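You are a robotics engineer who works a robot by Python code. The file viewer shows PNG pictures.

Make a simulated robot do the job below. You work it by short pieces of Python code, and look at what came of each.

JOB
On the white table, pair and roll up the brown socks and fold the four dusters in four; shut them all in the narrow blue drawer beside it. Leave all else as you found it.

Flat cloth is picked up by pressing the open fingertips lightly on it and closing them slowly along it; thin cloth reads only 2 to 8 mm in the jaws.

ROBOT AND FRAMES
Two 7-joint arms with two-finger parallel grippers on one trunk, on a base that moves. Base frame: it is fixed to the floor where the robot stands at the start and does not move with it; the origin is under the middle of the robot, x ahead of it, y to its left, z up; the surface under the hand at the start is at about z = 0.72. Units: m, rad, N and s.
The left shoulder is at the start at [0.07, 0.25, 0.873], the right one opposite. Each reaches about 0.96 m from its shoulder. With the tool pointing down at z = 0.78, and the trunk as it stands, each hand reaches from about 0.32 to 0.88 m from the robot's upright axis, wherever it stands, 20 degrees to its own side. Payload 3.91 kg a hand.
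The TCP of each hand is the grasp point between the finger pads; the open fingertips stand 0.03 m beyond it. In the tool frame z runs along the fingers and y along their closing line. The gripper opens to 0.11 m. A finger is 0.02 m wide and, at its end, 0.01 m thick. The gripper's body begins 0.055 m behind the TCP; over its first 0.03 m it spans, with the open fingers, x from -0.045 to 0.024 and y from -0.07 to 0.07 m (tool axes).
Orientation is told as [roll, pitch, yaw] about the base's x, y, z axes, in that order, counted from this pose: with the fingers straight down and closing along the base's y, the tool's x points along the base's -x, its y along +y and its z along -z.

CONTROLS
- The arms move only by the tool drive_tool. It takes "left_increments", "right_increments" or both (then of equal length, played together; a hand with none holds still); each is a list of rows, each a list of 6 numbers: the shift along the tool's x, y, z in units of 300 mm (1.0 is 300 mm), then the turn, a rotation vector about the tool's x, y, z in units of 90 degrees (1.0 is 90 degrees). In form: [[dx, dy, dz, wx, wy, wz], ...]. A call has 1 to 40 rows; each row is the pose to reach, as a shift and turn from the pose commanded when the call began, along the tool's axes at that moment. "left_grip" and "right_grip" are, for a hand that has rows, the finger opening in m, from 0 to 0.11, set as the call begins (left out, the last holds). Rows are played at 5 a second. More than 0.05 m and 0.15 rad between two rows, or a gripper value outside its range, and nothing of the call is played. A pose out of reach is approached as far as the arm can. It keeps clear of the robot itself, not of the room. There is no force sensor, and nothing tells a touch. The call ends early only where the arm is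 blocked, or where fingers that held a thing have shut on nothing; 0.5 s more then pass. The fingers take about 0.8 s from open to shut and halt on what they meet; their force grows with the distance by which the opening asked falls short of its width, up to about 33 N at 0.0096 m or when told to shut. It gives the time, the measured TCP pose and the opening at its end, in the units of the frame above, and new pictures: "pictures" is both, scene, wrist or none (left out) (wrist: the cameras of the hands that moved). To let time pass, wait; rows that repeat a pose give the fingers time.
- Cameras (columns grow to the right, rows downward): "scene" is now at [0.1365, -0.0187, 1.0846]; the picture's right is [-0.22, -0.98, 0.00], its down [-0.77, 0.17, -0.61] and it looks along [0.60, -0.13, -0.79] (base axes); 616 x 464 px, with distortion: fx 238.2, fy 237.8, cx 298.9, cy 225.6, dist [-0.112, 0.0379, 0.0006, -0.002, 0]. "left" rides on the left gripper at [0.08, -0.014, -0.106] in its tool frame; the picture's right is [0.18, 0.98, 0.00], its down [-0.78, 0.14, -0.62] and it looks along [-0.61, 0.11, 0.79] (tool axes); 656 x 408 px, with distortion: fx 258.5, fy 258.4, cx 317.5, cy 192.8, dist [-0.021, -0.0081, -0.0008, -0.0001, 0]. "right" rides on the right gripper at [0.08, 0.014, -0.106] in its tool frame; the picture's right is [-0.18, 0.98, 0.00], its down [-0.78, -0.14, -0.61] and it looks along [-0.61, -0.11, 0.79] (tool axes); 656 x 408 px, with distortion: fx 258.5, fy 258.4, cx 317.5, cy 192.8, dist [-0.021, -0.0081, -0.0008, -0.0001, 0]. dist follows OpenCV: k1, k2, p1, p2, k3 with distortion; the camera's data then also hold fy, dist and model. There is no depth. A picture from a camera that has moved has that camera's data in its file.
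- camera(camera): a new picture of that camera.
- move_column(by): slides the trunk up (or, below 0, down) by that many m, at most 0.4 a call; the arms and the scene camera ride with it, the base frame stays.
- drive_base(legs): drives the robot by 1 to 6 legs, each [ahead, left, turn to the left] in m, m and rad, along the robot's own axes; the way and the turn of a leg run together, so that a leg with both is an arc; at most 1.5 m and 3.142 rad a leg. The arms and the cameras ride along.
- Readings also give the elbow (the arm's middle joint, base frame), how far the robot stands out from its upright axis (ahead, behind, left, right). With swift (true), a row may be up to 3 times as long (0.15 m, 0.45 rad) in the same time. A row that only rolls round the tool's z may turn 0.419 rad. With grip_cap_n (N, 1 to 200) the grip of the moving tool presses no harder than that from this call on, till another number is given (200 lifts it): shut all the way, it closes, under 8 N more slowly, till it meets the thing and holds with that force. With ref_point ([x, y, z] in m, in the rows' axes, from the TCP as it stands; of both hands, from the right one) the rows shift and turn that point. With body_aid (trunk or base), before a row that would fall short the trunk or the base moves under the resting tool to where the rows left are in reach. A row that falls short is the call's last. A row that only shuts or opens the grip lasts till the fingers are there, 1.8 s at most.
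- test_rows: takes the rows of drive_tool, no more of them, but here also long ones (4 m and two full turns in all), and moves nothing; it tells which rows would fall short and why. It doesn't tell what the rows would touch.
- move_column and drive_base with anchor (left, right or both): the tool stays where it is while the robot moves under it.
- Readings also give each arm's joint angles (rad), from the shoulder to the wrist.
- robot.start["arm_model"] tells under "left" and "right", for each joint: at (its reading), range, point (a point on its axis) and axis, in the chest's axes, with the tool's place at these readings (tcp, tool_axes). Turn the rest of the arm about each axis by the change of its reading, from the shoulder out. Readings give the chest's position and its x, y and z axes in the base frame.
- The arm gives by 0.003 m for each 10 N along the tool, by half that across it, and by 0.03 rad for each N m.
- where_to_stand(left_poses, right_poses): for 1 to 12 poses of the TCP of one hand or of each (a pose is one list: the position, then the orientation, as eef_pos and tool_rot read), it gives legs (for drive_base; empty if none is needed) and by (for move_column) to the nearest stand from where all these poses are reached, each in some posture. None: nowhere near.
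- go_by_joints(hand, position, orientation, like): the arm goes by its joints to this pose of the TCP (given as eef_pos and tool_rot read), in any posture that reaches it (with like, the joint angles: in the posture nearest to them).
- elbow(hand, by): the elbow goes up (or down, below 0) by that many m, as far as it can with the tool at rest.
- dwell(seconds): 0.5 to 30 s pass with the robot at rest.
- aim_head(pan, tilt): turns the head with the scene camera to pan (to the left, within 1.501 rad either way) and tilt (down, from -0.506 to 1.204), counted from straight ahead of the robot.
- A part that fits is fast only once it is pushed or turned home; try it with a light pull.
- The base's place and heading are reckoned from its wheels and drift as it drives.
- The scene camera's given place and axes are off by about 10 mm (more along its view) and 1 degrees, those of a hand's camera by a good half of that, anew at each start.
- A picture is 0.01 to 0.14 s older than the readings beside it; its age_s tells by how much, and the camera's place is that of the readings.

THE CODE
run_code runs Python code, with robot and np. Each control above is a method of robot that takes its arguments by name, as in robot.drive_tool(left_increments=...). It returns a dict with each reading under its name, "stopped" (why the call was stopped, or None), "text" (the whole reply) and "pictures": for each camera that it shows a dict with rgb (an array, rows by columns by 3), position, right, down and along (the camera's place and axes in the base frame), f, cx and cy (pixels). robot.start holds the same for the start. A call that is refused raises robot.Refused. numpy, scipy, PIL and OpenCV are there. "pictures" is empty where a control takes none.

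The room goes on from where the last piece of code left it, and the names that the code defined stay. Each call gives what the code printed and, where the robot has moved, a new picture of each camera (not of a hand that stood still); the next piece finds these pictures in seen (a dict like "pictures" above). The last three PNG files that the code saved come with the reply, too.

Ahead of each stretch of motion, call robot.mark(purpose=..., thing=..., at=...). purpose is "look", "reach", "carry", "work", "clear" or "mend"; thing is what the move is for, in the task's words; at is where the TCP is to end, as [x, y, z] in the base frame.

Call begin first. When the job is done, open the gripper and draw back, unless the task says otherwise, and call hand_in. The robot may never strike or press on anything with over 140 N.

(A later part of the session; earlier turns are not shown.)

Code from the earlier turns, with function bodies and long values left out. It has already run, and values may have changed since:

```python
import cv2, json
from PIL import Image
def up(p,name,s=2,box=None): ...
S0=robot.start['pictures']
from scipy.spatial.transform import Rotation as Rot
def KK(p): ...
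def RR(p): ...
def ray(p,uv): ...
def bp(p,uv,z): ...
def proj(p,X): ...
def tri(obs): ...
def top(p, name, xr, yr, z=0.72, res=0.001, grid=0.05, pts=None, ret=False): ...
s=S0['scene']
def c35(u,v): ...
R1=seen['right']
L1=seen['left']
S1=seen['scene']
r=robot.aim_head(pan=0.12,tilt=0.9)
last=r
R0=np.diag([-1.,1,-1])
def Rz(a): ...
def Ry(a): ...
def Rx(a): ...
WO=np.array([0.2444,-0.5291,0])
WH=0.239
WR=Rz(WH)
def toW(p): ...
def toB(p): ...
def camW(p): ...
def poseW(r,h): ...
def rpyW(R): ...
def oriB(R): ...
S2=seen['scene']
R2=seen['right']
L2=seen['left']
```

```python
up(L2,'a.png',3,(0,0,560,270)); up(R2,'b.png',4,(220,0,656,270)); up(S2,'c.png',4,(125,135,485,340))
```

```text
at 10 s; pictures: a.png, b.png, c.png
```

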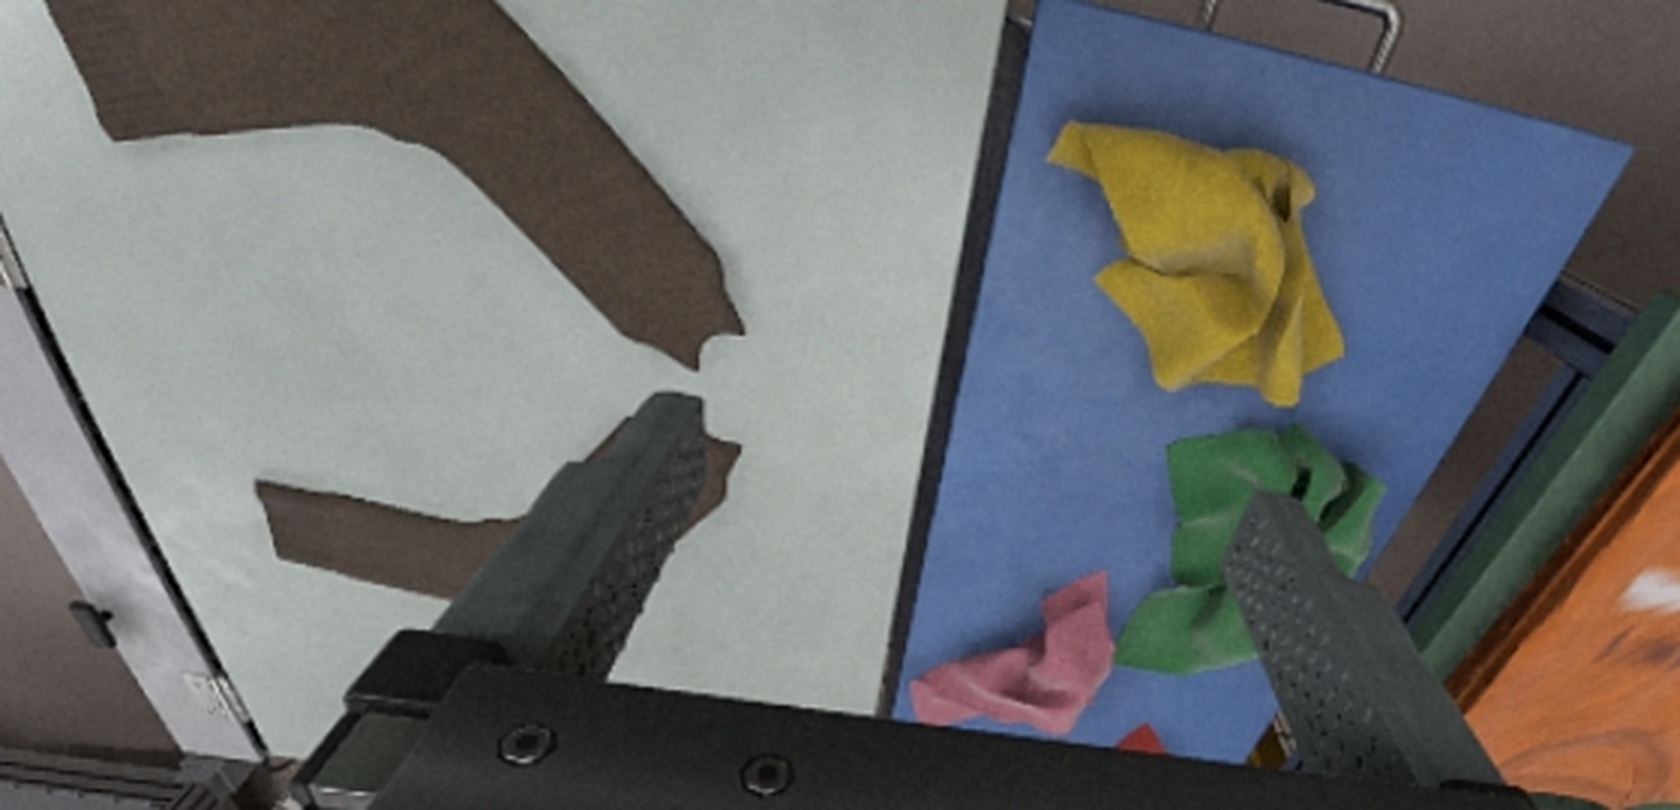

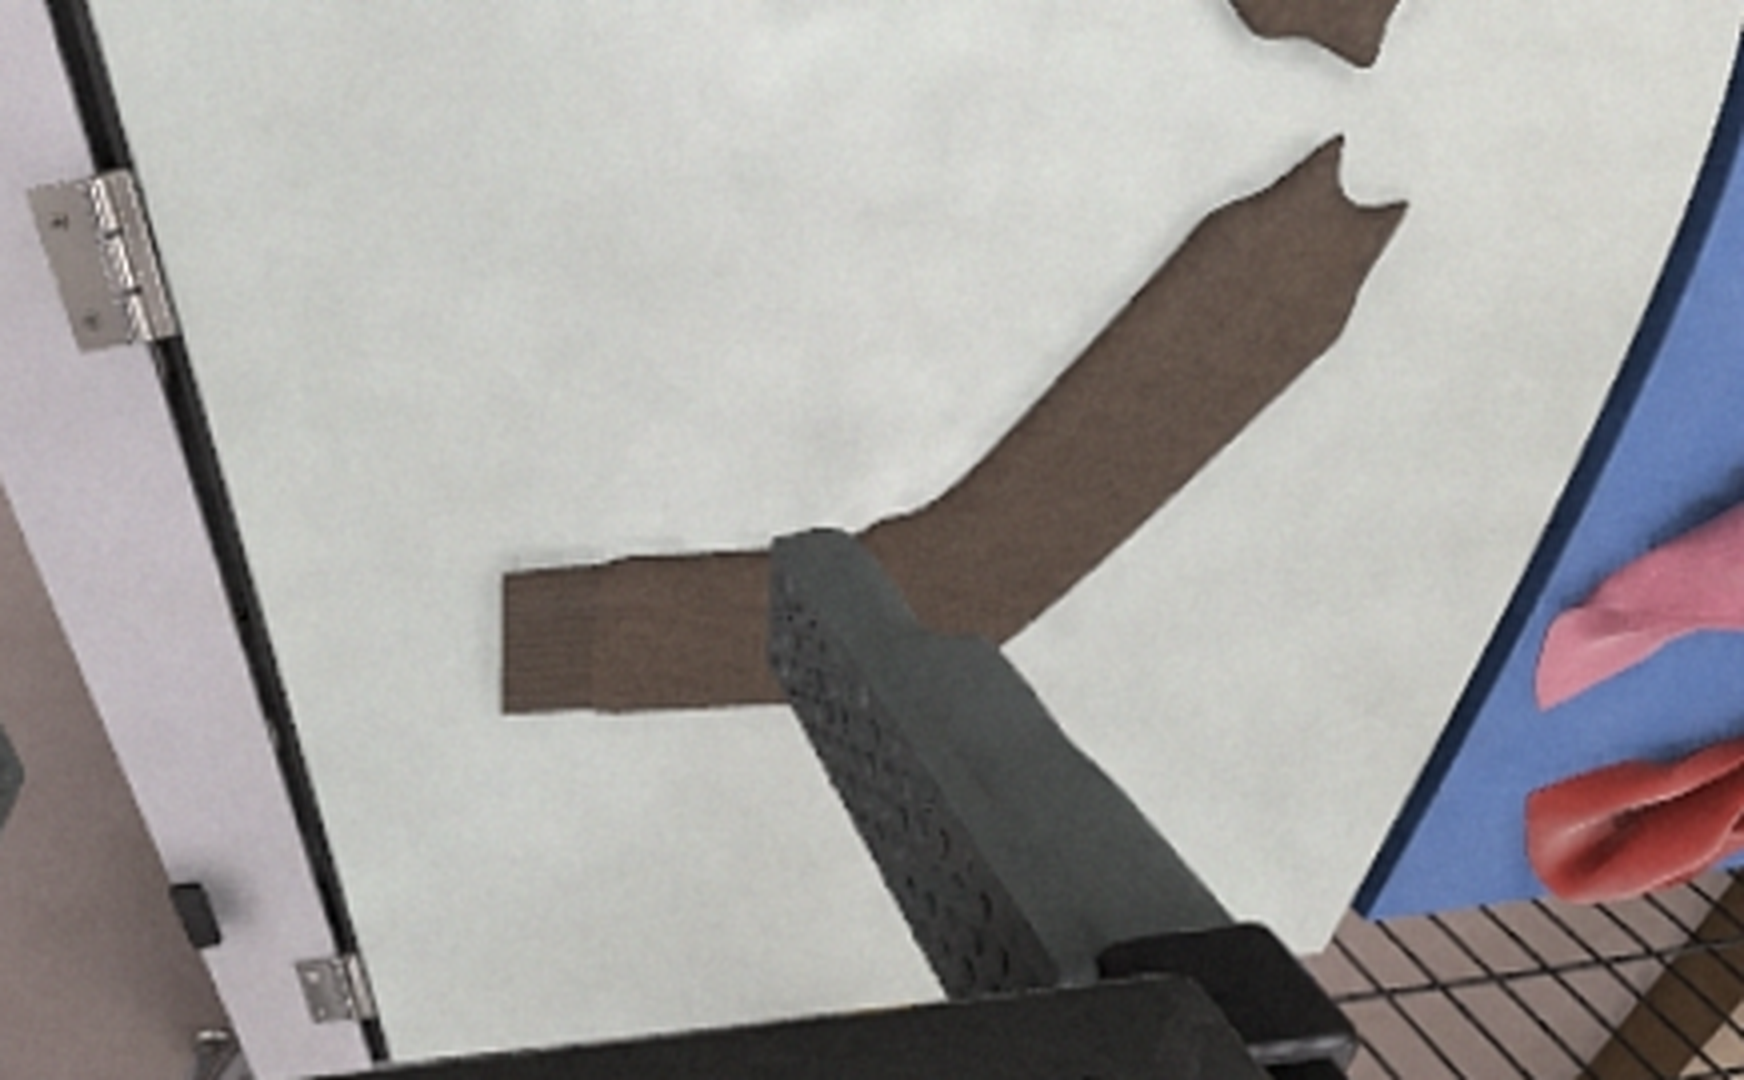

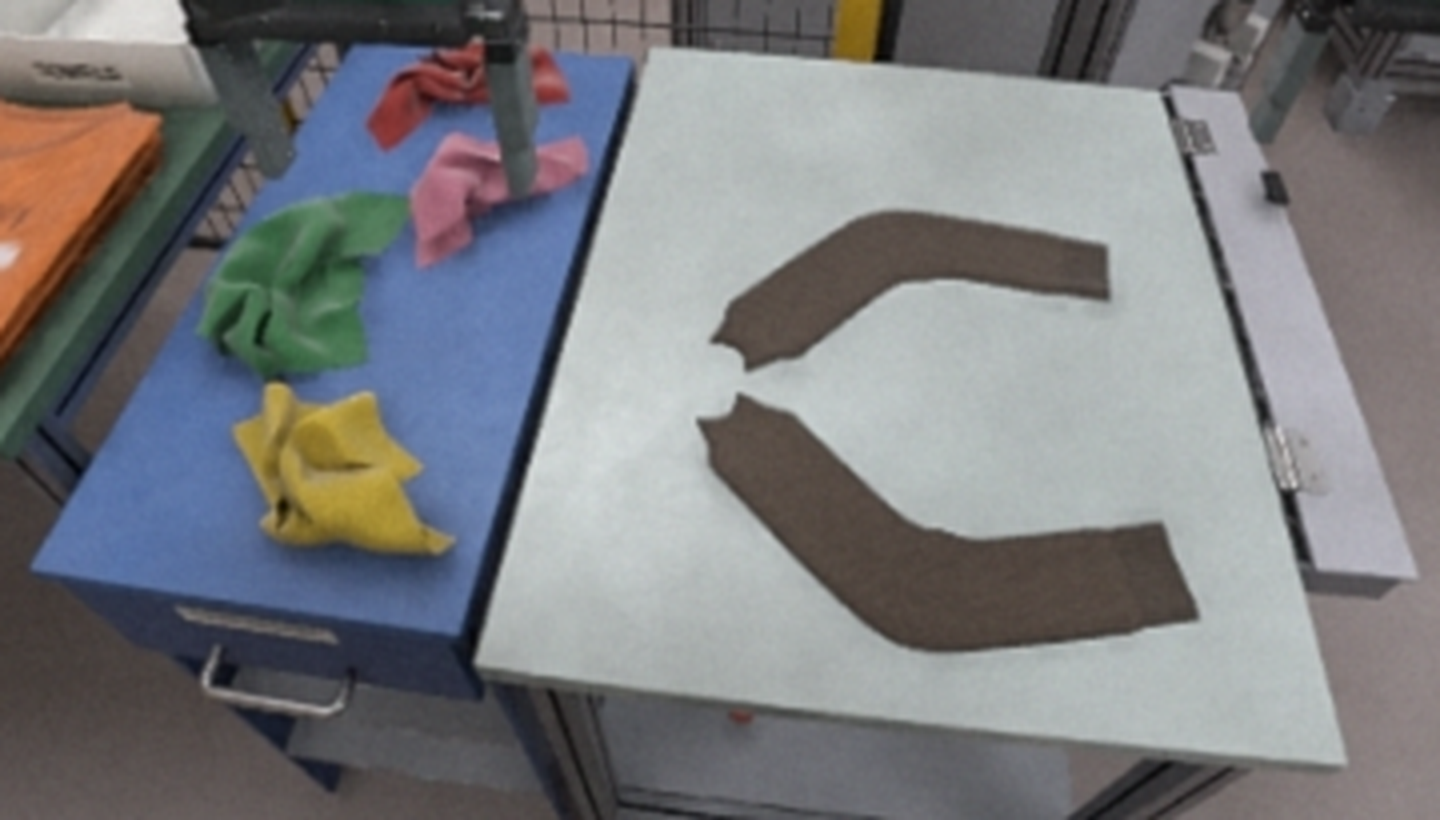

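```python
from scipy.optimize import least_squares
def Z(u,v,s,o=(0,0)): return (o[0]+(u+.5)/s-.5,o[1]+(v+.5)/s-.5)
obs=[]
def add(cam,p,stand,s_,o,d):
    for k,uv in d.items(): obs.append((cam,camW(p),stand,k,np.array(Z(*uv,s_,o))))
add('right',R1,1,3,(40,0),dict(nco=(267,545),nci=(362,618),nto=(858,500),nti=(835,552),fti=(842,578),fto=(904,589),fci=(565,795),tFL=(925,14),tFR=(67,479),cFR=(975,45),g1=(1339,362),y1=(1169,257),y2=(1515,151)))
add('left',L1,1,3,(0,0),dict(nto=(223,518),nti=(213,551),fti=(226,573),fto=(282,599),fci=(8,689),fco=(50,737),tFL=(202,193),cFL=(797,182),cFR=(241,223)))
add('left',L2,2,3,(0,0),dict(nto=(745,334),nti=(698,372),fto=(742,446),fci=(255,480),fco=(277,557),nci=(113,140),cFL=(1634,149),g1=(1167,443),y1=(1095,278),y2=(1344,353),p1=(1107,571)))
add('right',R2,2,4,(220,0),dict(fci=(503,573),fco=(502,714),fti=(1342,134),fto=(1409,202),nti=(1370,68),tBL=(1324,952),cBR=(1372,921)))
add('scene',S2,2,4,(125,135),dict(tFL=(475,663),tFR=(1346,762),tBL=(651,47),tBR=(1160,90),nco=(1199,619),nci=(1163,521),fci=(1110,300),fco=(1106,245),nto=(697,420),nti=(739,393),fti=(746,372),fto=(710,343),cFL=(32,568),cFR=(462,636),cBR=(632,57),cBL=(356,45),g1=(367,363),y1=(422,469),y2=(233,430),p1=(420,266)))
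add('scene',s,1,3.5,(150,30),dict(tFL=(740,500),tFR=(1243,340),tBL=(387,152),cFL=(220,645),cFR=(703,485),cBL=(93,215),nco=(1107,301),nci=(1042,269),g1=(392,374),y2=(325,450),p1=(362,308)))
add('scene',S1,1,2,(0,0),dict(tFR=(704,280),tBL=(291,289),tFL=(530,447),cFL=(343,606),cBL=(140,386),nco=(649,279),nci=(618,271),fci=(539,240),fco=(522,232)))
add('right',S0['right'],1,1,(0,0),dict(tFL=(397,22),cFR=(432,43),y1=(545,183)))
add('left',S0['left'],1,1,(0,0),dict(cFL=(218,125)))
fing={'left':[((.009,-.055),(233.5,132)),((-.009,-.055),(234.5,160.2)),((.009,.055),(418.7,162.8)),((-.009,.055),(407,187))],
      'right':[((.009,-.055),(212.7,167.8)),((-.009,-.055),(225.7,192.5)),((.009,.055),(412.2,134.5)),((-.009,.055),(411.5,162.5))]}
fpose={'left':(camW(L2),poseW(last,'left')),'right':(camW(R2),poseW(last,'right'))}
def corr(c,e):
    q=dict(c); R=RR(c); q['position']=c['position']+R.T@e[:3]
    Rn=Rot.from_rotvec(e[3:]).as_matrix().T@R; q['right'],q['down'],q['along']=Rn; return q
names=sorted({o[3] for o in obs}); cams=['scene','left','right']
def zof(k): return 'T' if k[0]=='t' else 'C' if k[0]=='c' else 'S' if k[0] in 'nf' else None
def unpack(x):
    E={c:x[6*i:6*i+6] for i,c in enumerate(cams)}; return E,x[18:21],dict(T=x[21],C=x[22],S=x[23]),x[24:].reshape(-1,3)
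def res(x):
    E,dr,zz,P=unpack(x); out=[]
    for cam,c,st,k,uv in obs:
        X=P[names.index(k)]
        if st==1: X=Rz(dr[2])@X+np.array([dr[0],dr[1],0])
        out+=list((proj(corr(c,E[cam]),X)-uv)/1.0)
    for h in fing:
        c,(p,R)=fpose[h]
        for xy,uv in fing[h]: out+=list((proj(corr(c,E[h]),p+R@np.array([*xy,0.03]))-uv)/1.5)
    for i,k in enumerate(names):
        if zof(k): out.append((P[i,2]-zz[zof(k)])/0.0015)
    out+=list(E['scene']/np.array([.006,.006,.01,.012,.012,.012]))
    for h in fing: out+=list(E[h]/np.array([.004,.004,.006,.007,.007,.007]))
    out+=list(dr/0.02); out.append((zz['S']-zz['T']-0.003)/0.002)
    return np.array(out)
P0=[bp([o for o in obs if o[3]==k][0][1],[o for o in obs if o[3]==k][0][4],0.72) for k in names]
sol=least_squares(res,np.r_[np.zeros(21),.72,.72,.723,np.ravel(P0)],loss='soft_l1')
E,dr,zz,P=unpack(sol.x); print(E,dr,zz, np.sqrt(np.mean(sol.fun**2)))
LM=dict(zip(names,P))
for k in names: print(k,LM[k])
print([(o[0],o[3],np.round(sol.fun[2*i:2*i+2],1)) for i,o in enumerate(obs) if np.abs(sol.fun[2*i:2*i+2]).max()>1.8])
print(sol.fun[2*len(obs):2*len(obs)+16])
```

```text
{'scene': array([-0.0001, -0.0007, -0.0034,  0.0038, -0.0046,  0.0012]), 'left': array([-0.0045, -0.0015,  0.0014, -0.0016, -0.0035, -0.0066]), 'right': array([ 0.0039, -0.0048,  0.0108, -0.0013, -0.0047,  0.001 ])} [ 0.0017 -0.0113 -0.0063] {'T': np.float64(0.7095682791310075), 'C': np.float64(0.7108284479034672), 'S': np.float64(0.7140412824977161)} 0.4540979867046981
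cBL [1.1002 0.5511 0.7109]
cBR [1.1017 0.2056 0.7108]
cFL [0.3851 0.5601 0.7113]
cFR [0.381  0.2106 0.7102]
fci [ 0.7653 -0.2998  0.7147]
fco [ 0.8399 -0.3102  0.7147]
fti [0.6424 0.0295 0.7136]
fto [0.6709 0.064  0.7139]
g1 [0.6168 0.3606 0.712 ]
nci [ 0.5315 -0.3093  0.7145]
nco [ 0.4533 -0.3222  0.7143]
nti [0.6208 0.0332 0.7136]
nto [0.5885 0.0642 0.7139]
p1 [0.7316 0.3495 0.7163]
tBL [1.1277 0.186  0.7097]
tBR [ 1.1227 -0.4188  0.7096]
tFL [0.3626 0.1947 0.7092]
tFR [ 0.3574 -0.4098  0.7091]
y1 [0.5145 0.2767 0.7145]
y2 [0.5282 0.4456 0.7222]
[]
[ 0.016   0.1274 -0.3514 -0.4219  0.0882  0.4526  0.1381 -0.0814  0.4435 -0.5163  0.1294 -0.558   0.0025  0.0724 -0.3615  0.8756]
at 10 s; pictures: none, as the robot has not moved
```

```python
from scipy.interpolate import PchipInterpolator
from scipy.spatial.transform import Slerp
def C(name,p=None):
    return corr(camW(seen[name] if p is None else p),E[name])
def C1(name,p):
    c=corr(camW(p),E[name]); Rd=Rz(dr[2]); q=dict(c); q['position']=Rd.T@(c['position']-np.array([dr[0],dr[1],0]))
    for k in ('right','down','along'): q[k]=Rd.T@c[k]
    return q
hl=tri([(C1('scene',s),c35(435,723)),(C1('left',S0['left']),(143,64)),(C1('left',L1),Z(640,104,3)),(C('scene',S2),Z(210,690,4,(125,135))),(C('left',L2),Z(1392,12,3))]); print(hl)
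hr=tri([(C1('scene',s),c35(578,673)),(C1('left',S0['left']),(58,70)),(C1('left',L1),Z(484,116,3)),(C('scene',S2),Z(335,710,4,(125,135)))]); print(hr)
print('foot',tri([(C1('scene',s),c35(412,692)),(C1('left',S0['left']),(156,95)),(C1('left',L1),Z(662,160,3)),(C('scene',S2),Z(216,648,4,(125,135)))]))
D=np.deg2rad
def O(yaw=0,tilt=0,az=0):
    # fingers down, turned by yaw (deg); then leaned by tilt so that the fingers point toward azimuth az
    return Rz(D(az))@Ry(-D(tilt))@Rz(-D(az))@Rz(D(yaw))@R0
cmd={h:poseW(last,h) for h in ('left','right')}
def ang(A,B): return np.linalg.norm(Rot.from_matrix(A.T@B).as_rotvec())
def plan(start,wps,step=0.045,astep=0.135):
    Ps=[start[0]]+[np.array(w[0],float) for w in wps]; Rs=[start[1]]+[w[1] for w in wps]
    T=[0]
    for i,w in enumerate(wps):
        st=w[2] if len(w)>2 else step
        T.append(T[-1]+max(np.linalg.norm(Ps[i+1]-Ps[i])/st,ang(Rs[i],Rs[i+1])/astep,0.3))
    return np.array(T),np.array(Ps),Rs
def sample(T,Ps,Rs,n,ease=True):
    t=np.arange(1,n+1)/n
    if ease and n>=5:
        a=min(1.5/n,0.3); v=1/(1-a)
        t=np.where(t<a,v*t*t/(2*a),np.where(t>1-a,1-v*(1-t)**2/(2*a),v*(t-a/2)))
    tt=np.clip(t*T[-1],0,T[-1])
    if len(T)>2:
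        from scipy.interpolate import CubicHermiteSpline
        d=PchipInterpolator(T,Ps).derivative()(T); d[0]=(Ps[1]-Ps[0])/(T[1]-T[0]); d[-1]=(Ps[-1]-Ps[-2])/(T[-1]-T[-2])
        P=CubicHermiteSpline(T,Ps,d)(tt)
    else: P=Ps[0]+np.outer(tt/T[-1],Ps[1]-Ps[0])
    R=Slerp(T,Rot.from_matrix(np.array(Rs)))(tt).as_matrix()
    return list(zip(P,R))
def okrows(start,tr):
    q=[start]+tr
    return all(np.linalg.norm(q[i+1][0]-q[i][0])<0.0495 and ang(q[i][1],q[i+1][1])<0.148 for i in range(len(tr)))
def incs(start,tr):
    p0,Ra=start
    return [list(map(float,np.r_[Ra.T@(p-p0)/0.3,Rot.from_matrix(Ra.T@R).as_rotvec()/(np.pi/2)])) for p,R in tr]
def build(W_,step=0.045,n=None,sync=False,ease=True,starts=None):
    starts=starts or cmd
    pl={h:plan(starts[h],w,step) for h,w in W_.items()}
    if sync and len(pl)==2:
        T=np.r_[0,np.cumsum(np.maximum(np.diff(pl['left'][0]),np.diff(pl['right'][0])))]
        pl={h:(T,v[1],v[2]) for h,v in pl.items()}
    n=n or max(1,int(np.ceil(max(v[0][-1] for v in pl.values())+(1.0 if ease else 0))))
    while True:
        tr={h:sample(*v,n,ease) for h,v in pl.items()}
        if all(okrows(starts[h],tr[h]) for h in tr): return tr
        n+=1
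def show(r,hs=('left','right')):
    for h in hs:
        p,R=poseW(r,h); e=Rot.from_matrix(R@cmd[h][1].T).as_rotvec()
        print(h,'p',p,'err',np.round((p-cmd[h][0])*1000,1),np.round(e,3),'w',r[h+'_gripper_width'],'q',r[h+'_joint angles'],'elb',np.round(toW(r[h+'_elbow']),2))
    print('t',r['clock'],'stopped',r['stopped'],'chest z',r['chest position'][2])
def play(tr,lg=None,rg=None,quiet=False,**kw):
    global last
    n=len(next(iter(tr.values()))); k=int(np.ceil(n/40)); m=int(np.ceil(n/k))
    for i in range(0,n,m):
        a={h+'_increments':incs(cmd[h],tr[h][i:i+m]) for h in tr}
        if lg is not None and 'left' in tr: a['left_grip']=lg
        if rg is not None and 'right' in tr: a['right_grip']=rg
        r=robot.drive_tool(**a,**kw); last=r
        for h in tr: cmd[h]=tr[h][min(i+m,n)-1]
        bad=r['stopped'] or any(np.linalg.norm(poseW(r,h)[0]-cmd[h][0])>0.012 for h in tr)
        if bad:
            show(r,list(tr)); print(r['text'])
            for h in tr: cmd[h]=poseW(r,h)
            raise RuntimeError('move fell short')
    if not quiet: show(r,list(tr))
    return r
def go(L=None,R=None,lg=None,rg=None,step=0.045,n=None,sync=False,ease=True,**kw):
    W_={h:w for h,w in (('left',L),('right',R)) if w is not None}
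    return play(build(W_,step,n,sync,ease),lg,rg,**kw)
def grip(lg=None,rg=None,n=1,**kw):
    return play({h:[cmd[h]]*n for h,g in (('left',lg),('right',rg)) if g is not None},lg,rg,**kw)
def test(L=None,R=None):
    a={h+'_increments':incs(cmd[h],[(np.array(w[0],float),w[1]) for w in ws]) for h,ws in (('left',L),('right',R)) if ws is not None}
    r=robot.test_rows(**a); print(r['text']); return r
def mark(p,t,at): robot.mark(purpose=p,thing=t,at=[float(x) for x in np.round(toB(at),3)])
Rh=O(-90,50,0)
r=test(L=[((0.27,0.385,0.80),O(-70,35,0)),((0.28,0.385,0.66),Rh),((0.335,0.385,0.61),Rh),((0.2,0.385,0.61),Rh),((0.05,0.385,0.61),Rh),((0.0,0.385,0.61),Rh)])
print(r.keys())
```

```text
(array([0.3482, 0.4409, 0.6011]), [array([0.5, 0.7]), array([-1.7,  0.2]), array([0.8, 0.1]), array([-0.2, -0.3]), array([-0.1,  0.3])])
(array([0.3463, 0.3291, 0.6015]), [array([-0.5,  0.2]), array([-0.5,  0.9]), array([-0.3, -0.4]), array([0.2, 0.2])])
foot (array([0.3821, 0.4467, 0.6058]), [array([-0.2, -0.4]), array([-0.3, -1.6]), array([0.1, 0. ]), array([ 0.2, -0.2])])
left hand would fall short: row 1, 2, 3, 4, 5, 6 (row 1: joint 4 at its end (1 is at the shoulder); short by 0.256 m and 0.838 rad; another posture of the arm reaches the last pose; with body_aid the robot looks for a place from which the rows are in reach)
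dict_keys(['stopped', 'text', 'left hand would fall short', 'pictures'])
at 10 s; pictures: scene
```

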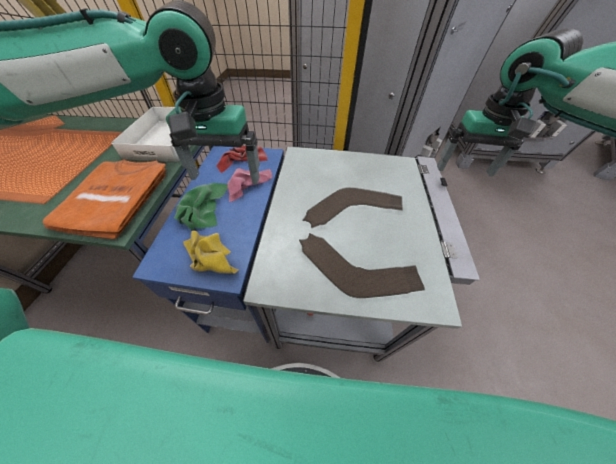

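```python
AM=robot.start['arm_model']
def fk(h,q,r=None):
    m=AM[h]; R=np.eye(3); t=np.zeros(3); pts=[]; axs=[]
    for i in range(7):
        a=np.array(m['axis'][i]); a/=np.linalg.norm(a); p=np.array(m['point'][i])
        pts.append(R@p+t); axs.append(R@a)
        Ri=Rot.from_rotvec(a*(q[i]-m['at'][i])).as_matrix()
        t=R@(p-Ri@p)+t; R=R@Ri
    r=r or last; Cp=toW(r['chest position']); CR=WR.T@np.array(r['chest axes']).T
    return Cp+CR@(R@np.array(m['tcp'])+t), CR@R@np.array(m['tool_axes']).T, Cp+np.array(pts)@CR.T, np.array(axs)@CR.T
for h in cmd:
    p,R,pts,_=fk(h,last[h+'_joint angles']); print(p,poseW(last,h)[0],ang(R,poseW(last,h)[1])); print(pts)
def ikpath(h,tr,q0=None):
    q=np.array(q0 if q0 is not None else last[h+'_joint angles'],float); rg=np.array(AM[h]['range']); out=[]
    for p,R in tr:
        for it in range(25):
            pp,RR_,pts,ax=fk(h,q); e=np.r_[p-pp,0.3*Rot.from_matrix(R@RR_.T).as_rotvec()]
            if np.linalg.norm(e)<5e-4: break
            J=np.vstack([np.cross(ax,pp-pts).T,0.3*ax.T])
            w=np.clip(np.minimum(q-rg[:,0],rg[:,1]-q)/0.4,0.05,1)
            Jw=J*w; q=np.clip(q+w*(Jw.T@np.linalg.solve(Jw@Jw.T+1e-4*np.eye(6),e)),rg[:,0],rg[:,1])
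        out.append((q.copy(),np.linalg.norm(e),pts[3]))
    return out
Wp=[((0.36,0.40,0.88),O(-45,10,0)),((0.285,0.39,0.69),O(-90,42,0)),((0.335,0.385,0.61),Rh),((0.2,0.385,0.61),Rh),((0.05,0.385,0.61),Rh),((0.0,0.385,0.61),Rh)]
r=test(L=Wp)
for q,e,el in ikpath('left',build({'left':Wp})['left'])[::3]: print(np.round(q,2),round(e,4),np.round(el,2))
```

```text
[0.4593 0.1856 1.1041] [0.4626 0.1859 1.1022] 0.00509624451760029
[[0.0722 0.1721 1.1424]
 [0.0722 0.2477 1.1424]
 [0.1481 0.3368 1.1689]
 [0.3389 0.5313 1.2363]
 [0.3894 0.4248 1.2594]
 [0.4588 0.1854 1.2941]
 [0.4589 0.1855 1.2391]]
[ 0.6113 -0.3271  1.0557] [ 0.6141 -0.327   1.053 ] 0.005053698576791194
[[ 0.0725 -0.1767  1.1424]
 [ 0.0725 -0.2523  1.1425]
 [ 0.1434 -0.3477  1.1591]
 [ 0.3244 -0.5583  1.2002]
 [ 0.425  -0.4949  1.2168]
 [ 0.6114 -0.3283  1.2457]
 [ 0.6114 -0.3279  1.1907]]
every row is in reach
[ 1.89  0.86 -1.53  2.11  1.89 -1.7   1.24] 0.0003 [0.33 0.54 1.23]
[ 1.76  1.18 -1.58  2.32  1.68 -1.64  0.84] 0.0 [0.24 0.61 1.18]
[ 1.63  1.51 -1.68  2.41  1.42 -1.46  0.34] 0.0 [0.12 0.65 1.14]
[ 1.48  1.66 -1.83  2.46  1.12 -1.22  0.04] 0.0001 [0.05 0.65 1.14]
[ 1.31  1.7  -2.05  2.51  0.5  -0.98  0.06] 0.0013 [0.04 0.65 1.14]
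[ 1.15  1.6  -2.3   2.43 -0.25 -0.89  0.32] 0.0001 [0.07 0.65 1.13]
[ 0.96  1.29 -2.35  2.15 -0.71 -1.04  0.64] 0.0001 [0.16 0.63 1.06]
[ 0.83  1.18 -2.36  2.04 -0.84 -1.17  0.78] 0.0 [0.18 0.61 1.02]
[ 0.55  1.18 -2.39  2.04 -1.06 -1.41  0.85] 0.0 [0.14 0.61 0.99]
[ 0.27  1.1  -2.41  1.95 -1.18 -1.64  0.91] 0.0 [0.11 0.6  0.95]
at 10 s; pictures: scene
```

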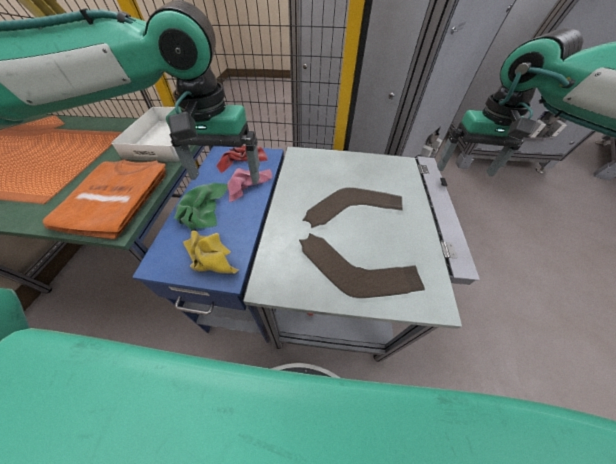

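```python
mark('reach','the handle of the narrow blue drawer',(0.335,0.385,0.61))
r=go(L=[((0.36,0.40,0.88),O(-45,10,0)),((0.29,0.39,0.71),O(-85,40,0)),((0.29,0.385,0.648),Rh)],lg=0.045)
```

```text
left p [0.3307 0.3998 0.8239] err [ 40.7  14.8 175.9] [-0.284  0.497  0.479] w 0.0448 q [1.384, 1.71, -1.983, 2.515, 0.733, -1.047, 0.024] elb [0.03 0.65 1.14]
t 13.5 stopped None chest z 1.1421
clock: 13.5
left_eef_pos: [0.4711, -0.0624, 0.8239]
left_tool_rot: [0.323, -0.145, -0.799]
left_gripper_width: 0.0448
left_joint angles: [1.384, 1.71, -1.983, 2.515, 0.733, -1.047, 0.024]
left_elbow: [0.1229, 0.107, 1.1419]
left hand out of reach, approached as far as the arm can: row 12 (row 12: joint 4 at its end (1 is at the shoulder); short by 0.024 m and 0.122 rad)
right_eef_pos: [0.9182, -0.7004, 1.0535]
right_tool_rot: [0.005, 0.005, 0.234]
right_gripper_width: 0.1099
right_joint angles: [1.799, 0.916, -1.63, 1.641, -1.417, 1.682, -2.407]
right_elbow: [0.6919, -0.9939, 1.2]
left joints allow a turn about the tool's z of: [2.967, -2.967]
trunk travel left (down, up): [-0.577, 0.363]
robot x, y, heading: [0.2444, -0.5291, 0.239]
stands out: [0.67, 0.29, 0.72, 0.63]
chest position: [0.2491, -0.5299, 1.1421]
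chest axes: [[0.9714, 0.2374, -0.0026], [-0.2374, 0.9714, -0.0004], [0.0025, 0.001, 1.0]]
head pan, tilt: [0.119, 0.901]
Traceback (most recent call last):
  File "code11", line 3, in <module>
    r=go(L=[((0.36,0.40,0.88),O(-45,10,0)),((0.29,0.39,0.71),O(-85,40,0)),((0.29,0.385,0.648),Rh)],lg=0.045)
  File "code9", line 79, in go
    return play(build(W_,step,n,sync,ease),lg,rg,**kw)
  File "code9", line 74, in play
    raise RuntimeError('move fell short')
RuntimeError: move fell short
at 14 s; pictures: scene, left
```

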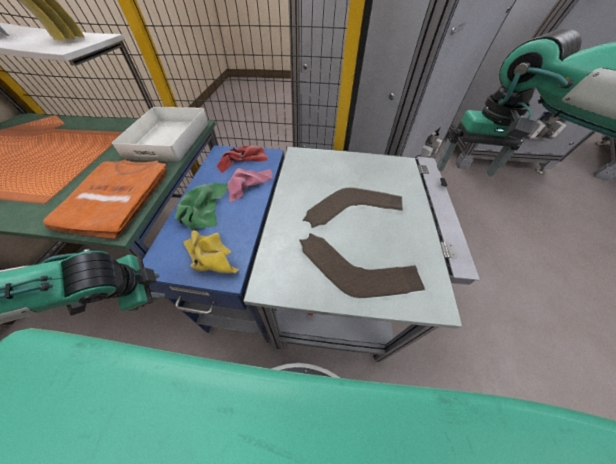

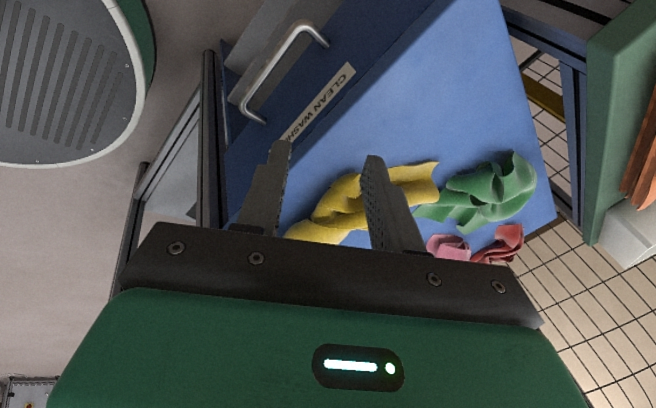

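```python
def check(tr):
    n=len(next(iter(tr.values()))); idx=np.unique(np.round(np.linspace(0,n-1,min(n,40))).astype(int))
    r=robot.test_rows(**{h+'_increments':incs(cmd[h],[tr[h][i] for i in idx]) for h in tr})
    return r['text']
def go(L=None,R=None,lg=None,rg=None,step=0.045,n=None,sync=False,ease=True,dry=False,force=False,**kw):
    W_={h:w for h,w in (('left',L),('right',R)) if w is not None}
    tr=build(W_,step,n,sync,ease); t=check(tr)
    if dry: print(len(next(iter(tr.values()))),t); return tr
    if 'every row is in reach' not in t and not force: raise RuntimeError('not played: '+t)
    return play(tr,lg,rg,**kw)
print(rpyW(cmd['left'][1]), cmd['left'][1][:,2])
L3=C('left')
r=go(L=[((0.305,0.395,0.73),O(-75,27,0)),((0.29,0.385,0.648),Rh)],lg=0.045)
```

```text
[ 0.323 -0.145 -1.038] [ 0.343   0.0432 -0.9383]
left p [0.2885 0.3841 0.6483] err [-1.5 -0.9  0.3] [-0.002  0.002 -0.005] w 0.0448 q [0.681, 1.328, -2.122, 2.155, -0.848, -1.086, 0.648] elb [0.13 0.63 1.05]
t 15.4 stopped None chest z 1.1411
at 15 s; pictures: scene, left
```

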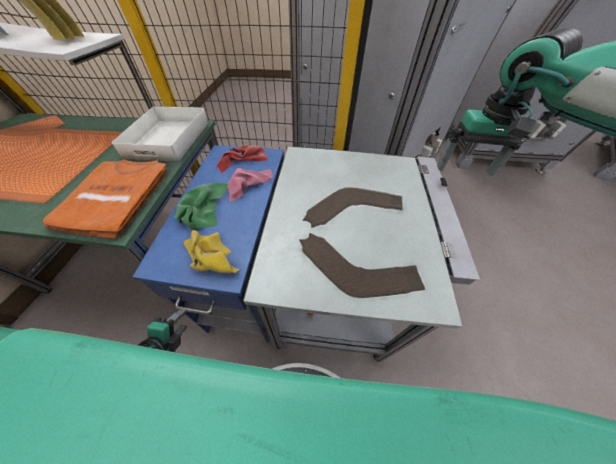

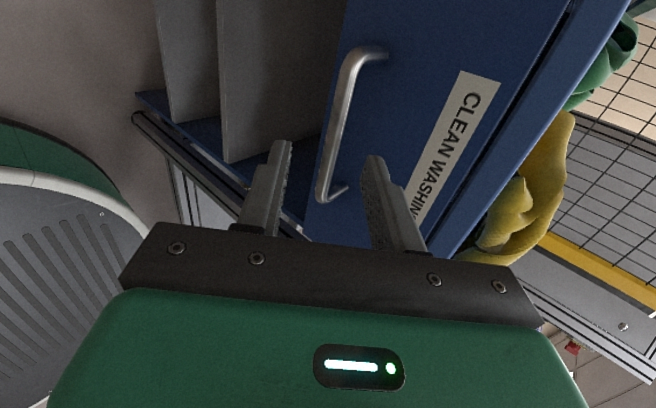

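```python
L4=C('left')
print(tri([(L3,(303,26)),(L4,(355,57))]),tri([(L3,(245,108)),(L4,(322,196))]))
print('feet',tri([(L3,(327,44)),(L4,(387,55))]),tri([(L3,(264,122)),(L4,(347,187))]))
print(proj(L4,[hl[0],hr[0]]),proj(L3,[hl[0],hr[0]]))
up(L3,'a.png',2.5)
```

```text
(array([0.3566, 0.4342, 0.604 ]), [array([ 0.1, -0.1]), array([-0.1,  0.2])]) (array([0.3574, 0.3193, 0.6052]), [array([-1.1,  0.3]), array([ 0.8, -1.3])])
feet (array([0.3866, 0.4377, 0.6112]), [array([-0.6,  0.5]), array([ 0.5, -1.2])]) (array([0.3854, 0.3201, 0.6129]), [array([-0.1,  0. ]), array([ 0. , -0.1])])
[[346.57    44.4701]
 [313.7442 188.7229]] [[300.6703  13.6727]
 [240.0223  95.9564]]
at 15 s; pictures: a.png
```

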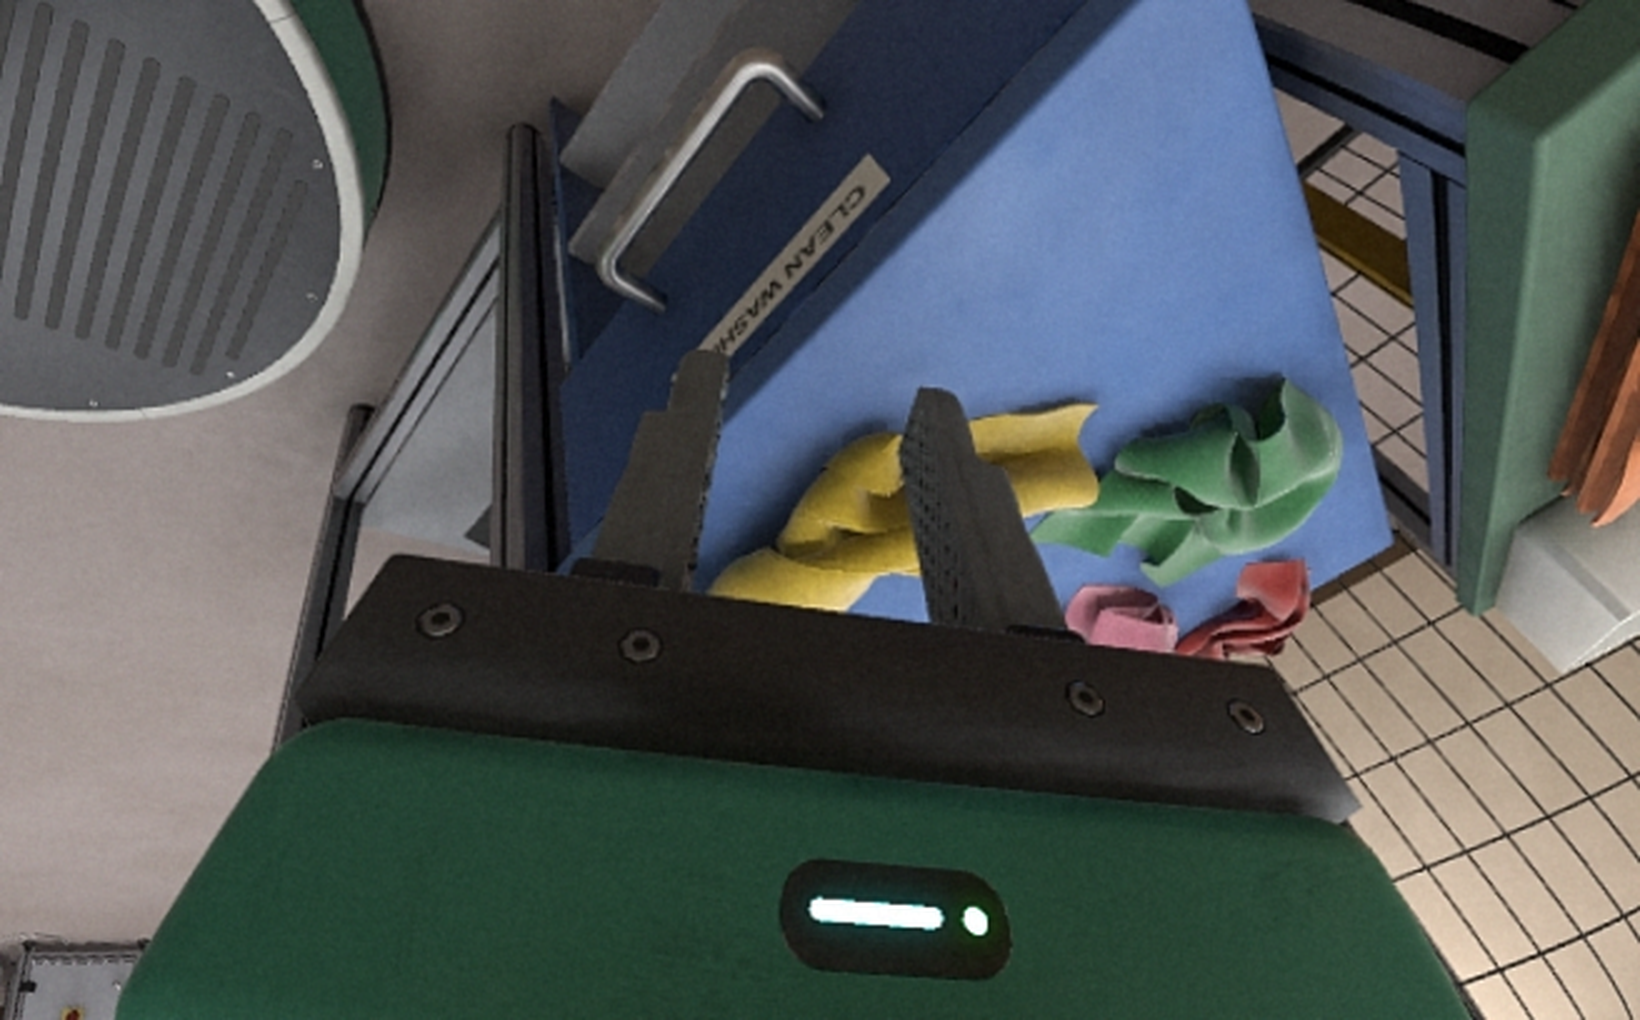

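```python
go(L=[((0.340,0.379,0.614),Rh)],lg=0.034,step=0.025)
r=grip(lg=0.0)
if last['left_gripper_width']>0.005:
    mark('work','open the narrow blue drawer',(0.14,0.381,0.614))
    go(L=[((0.14,0.381,0.614),Rh)],step=0.025)
```

```text
left p [0.3391 0.3789 0.6139] err [-0.9 -0.1 -0.1] [-0.002  0.004 -0.005] w 0.0337 q [0.705, 1.225, -2.061, 2.028, -0.754, -1.025, 0.646] elb [0.16 0.62 1.02]
t 16.5 stopped None chest z 1.1412
left p [0.3395 0.3791 0.6143] err [-0.5  0.1  0.3] [-0.004 -0.005 -0.   ] w 0.0118 q [0.702, 1.223, -2.059, 2.026, -0.763, -1.031, 0.654] elb [0.16 0.62 1.02]
t 17.1 stopped None chest z 1.1412
left p [0.1393 0.3815 0.6136] err [-0.7  0.5 -0.4] [-0.009 -0.01   0.002] w 0.0118 q [0.302, 1.227, -2.157, 2.046, -1.143, -1.384, 0.815] elb [0.11 0.62 1.  ]
t 19.4 stopped None chest z 1.1419
at 19 s; pictures: scene, left
```

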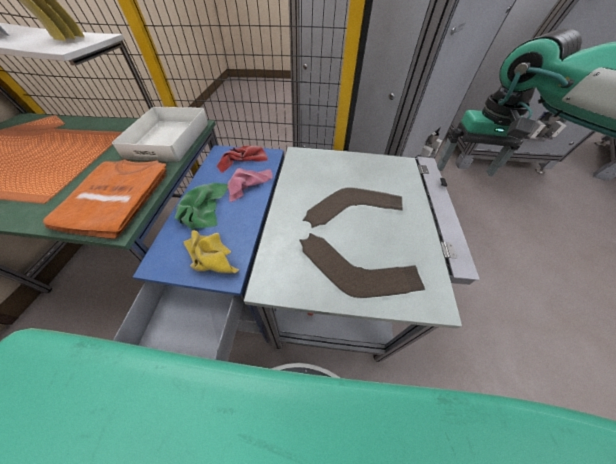

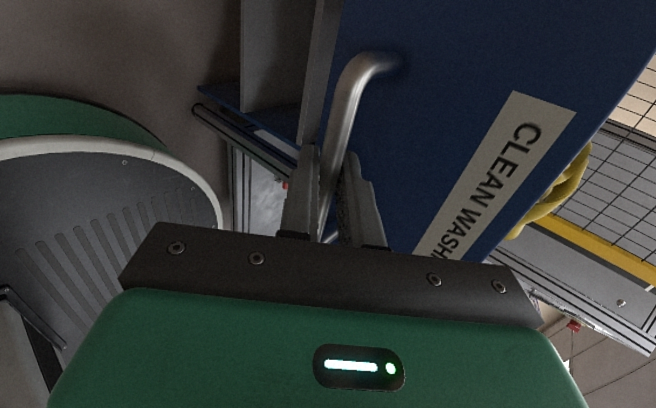

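```python
S3=C('scene'); up(S3,'a.png',6,(100,265,300,385))
top(S3,'b.png',(0.1,0.55),(0.1,0.65),z=0.675,res=0.0007)
```

```text
at 19 s; pictures: a.png, b.png
```

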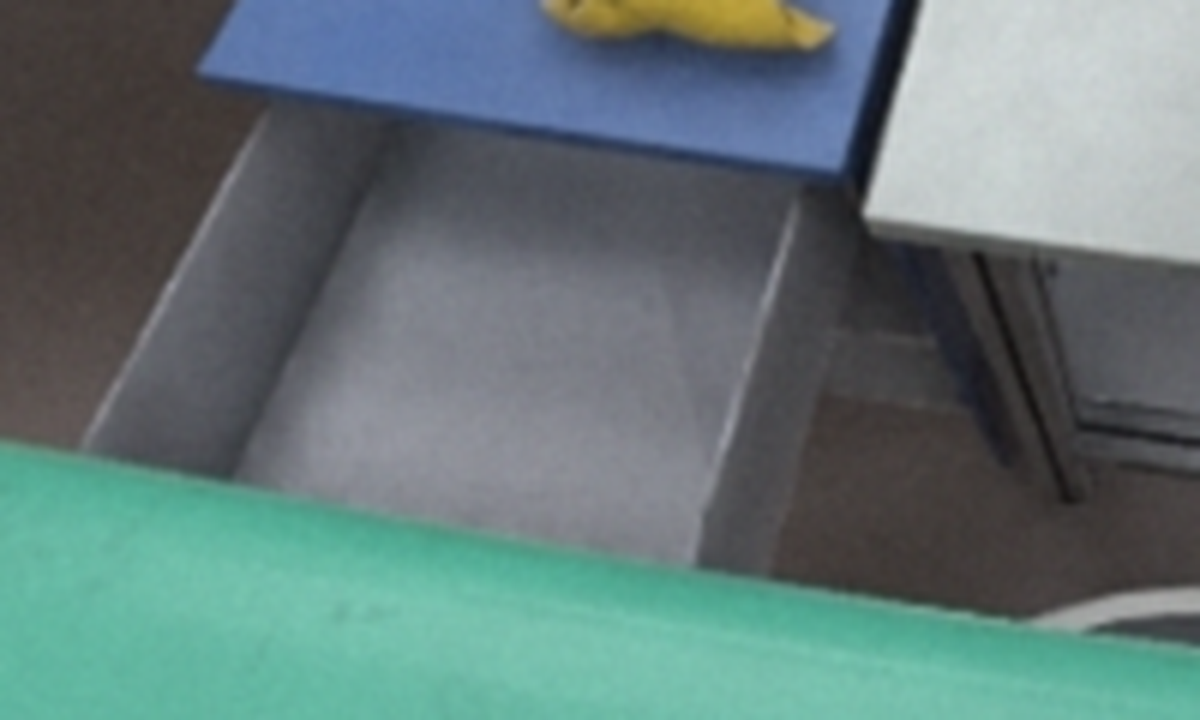

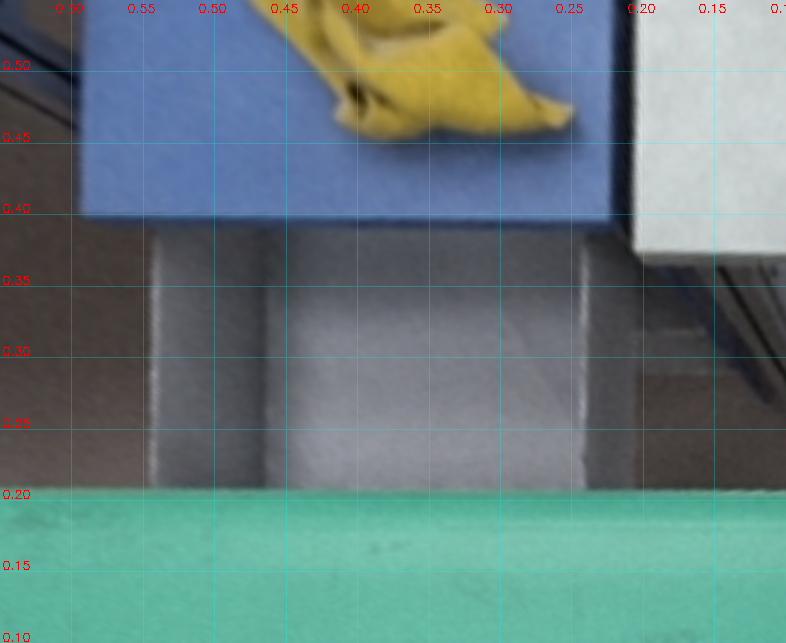

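```python
mark('work','open the narrow blue drawer',(0.04,0.382,0.614))
r=go(L=[((0.04,0.382,0.614),Rh)],step=0.014)
```

```text
left p [0.039  0.3822 0.6134] err [-1.   0.2 -0.6] [-0.009 -0.005  0.002] w 0.0118 q [0.059, 1.164, -2.152, 1.953, -1.274, -1.555, 0.871] elb [0.07 0.61 0.97]
t 21.6 stopped None chest z 1.1418
at 22 s; pictures: scene, left
```

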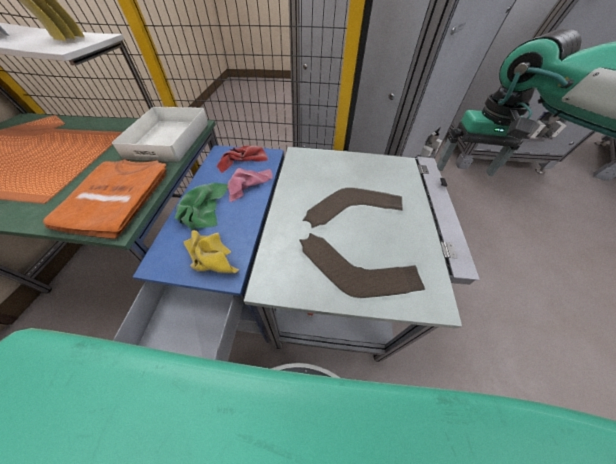

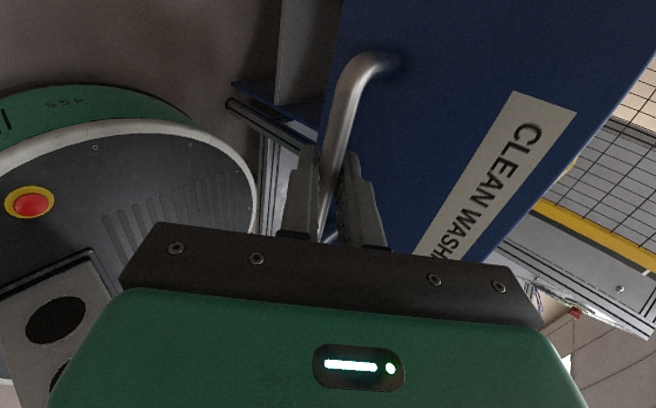

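```python
S4=C('scene')
ZT=0.712
raw,X,Y=top(S4,'a.png',(0.34,0.95),(-0.45,0.22),z=ZT+0.003,res=0.0007,ret=True)
g=raw.astype(float).mean(2); m=((g<135)&(Y<0.15)&(Y>-0.38)&(X>0.38)).astype(np.uint8)
cs,_=cv2.findContours(m,cv2.RETR_EXTERNAL,cv2.CHAIN_APPROX_NONE); cs=sorted(cs,key=len)[-2:]
outl=[np.c_[X[c[:,0,1],c[:,0,0]],Y[c[:,0,1],c[:,0,0]]] for c in cs]; outl.sort(key=lambda o:o[:,0].mean())
near,far=outl
from scipy.spatial import cKDTree
tN=cKDTree(near)
def flip(P,x): 
    P=np.array(P,float); Q=P*[-1,1]; c,s_=np.cos(x[2]),np.sin(x[2]); return Q@np.array([[c,s_],[-s_,c]])+x[:2]
fx=least_squares(lambda x:tN.query(flip(far[::5],x))[0],[1.27,0.05,0.08],loss='soft_l1',f_scale=0.003); print(fx.x,np.mean(fx.fun))
FX=fx.x
top(S4,'a.png',(0.34,0.95),(-0.45,0.22),z=ZT+0.003,res=0.0007,pts=flip(far[::25],FX))
```

```text
[1.2593 0.0618 0.0919] 0.0009372175613874417
at 22 s; pictures: a.png
```

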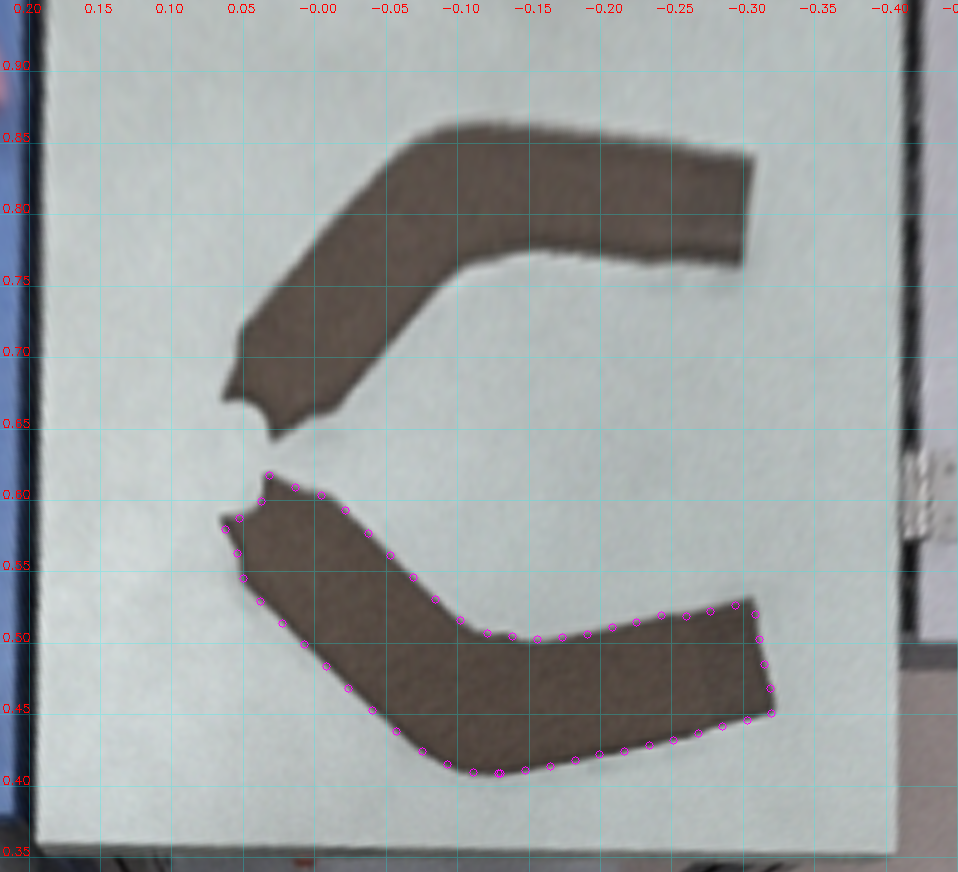

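```python
nrm=np.array([0.932,0.362]); gL=np.array([0.660,-0.005])+0.012*nrm; gR=np.array([0.766,-0.278])+0.012*nrm
Rg=O(-69)
mark('clear','the handle of the narrow blue drawer',(0.005,0.382,0.645))
grip(lg=0.036,quiet=True)
WL=[((0.003,0.384,0.646),Rh,0.03),((0.0,0.47,0.75),O(-88,35,0)),((0.2,0.51,0.795),O(-80,10,0)),((0.46,0.30,0.85),O(-72)),((*gL,0.80),Rg)]
WR_=[((0.72,-0.29,0.90),O(-45)),((*gR,0.80),Rg)]
tr=go(L=WL,R=WR_,dry=True)
for q,e,el in ikpath('left',tr['left'])[::3]: print(np.round(q,2),round(e,4),np.round(el,2))
if 'every row' in check(tr):
    mark('reach','the far brown sock',(*gL,0.80))
    play(tr,lg=0.05,rg=0.05)
```

```text
31 left hand would fall short: row 24, 25, 26, 27, 28, 29, 30, 31 (row 24: joint 1, 2 at its end (1 is at the shoulder); short by 0.008 m and 0.0 rad; another posture of the arm reaches the last pose; with body_aid the robot looks for a place from which the rows are in reach)
[ 0.05  1.17 -2.16  1.97 -1.28 -1.56  0.86] 0.0001 [0.07 0.61 0.97]
[ 0.03  1.36 -2.23  2.12 -1.35 -1.52  0.87] 0.0 [0.06 0.64 1.04]
[ 0.11  1.82 -2.2   2.29 -1.42 -1.05  1.03] 0.0 [0.05 0.64 1.22]
[ 0.04  2.09 -1.59  2.42 -0.72 -0.44  0.8 ] 0.0005 [0.06 0.61 1.32]
[-0.46  2.28 -0.84  2.37 -0.02 -0.24  0.66] 0.0001 [0.19 0.56 1.36]
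[-0.68  2.56 -0.43  2.35  0.47 -0.15  0.64] 0.0005 [0.29 0.48 1.39]
[-0.76  2.57  0.02  2.24  1.65 -0.41 -0.21] 0.0001 [0.31 0.47 1.37]
[-0.97  2.57  0.43  2.04  1.79 -0.7  -0.19] 0.0 [0.36 0.46 1.32]
[-1.15  2.57  0.76  1.83  1.77 -0.89 -0.12] 0.0565 [0.39 0.46 1.27]
[-1.15  2.57  0.87  1.67  1.8  -0.89 -0.07] 0.187 [0.39 0.45 1.27]
[-1.15  2.57  0.92  1.56  1.82 -0.88 -0.04] 0.2845 [0.39 0.45 1.27]
at 22 s; pictures: scene, left
```

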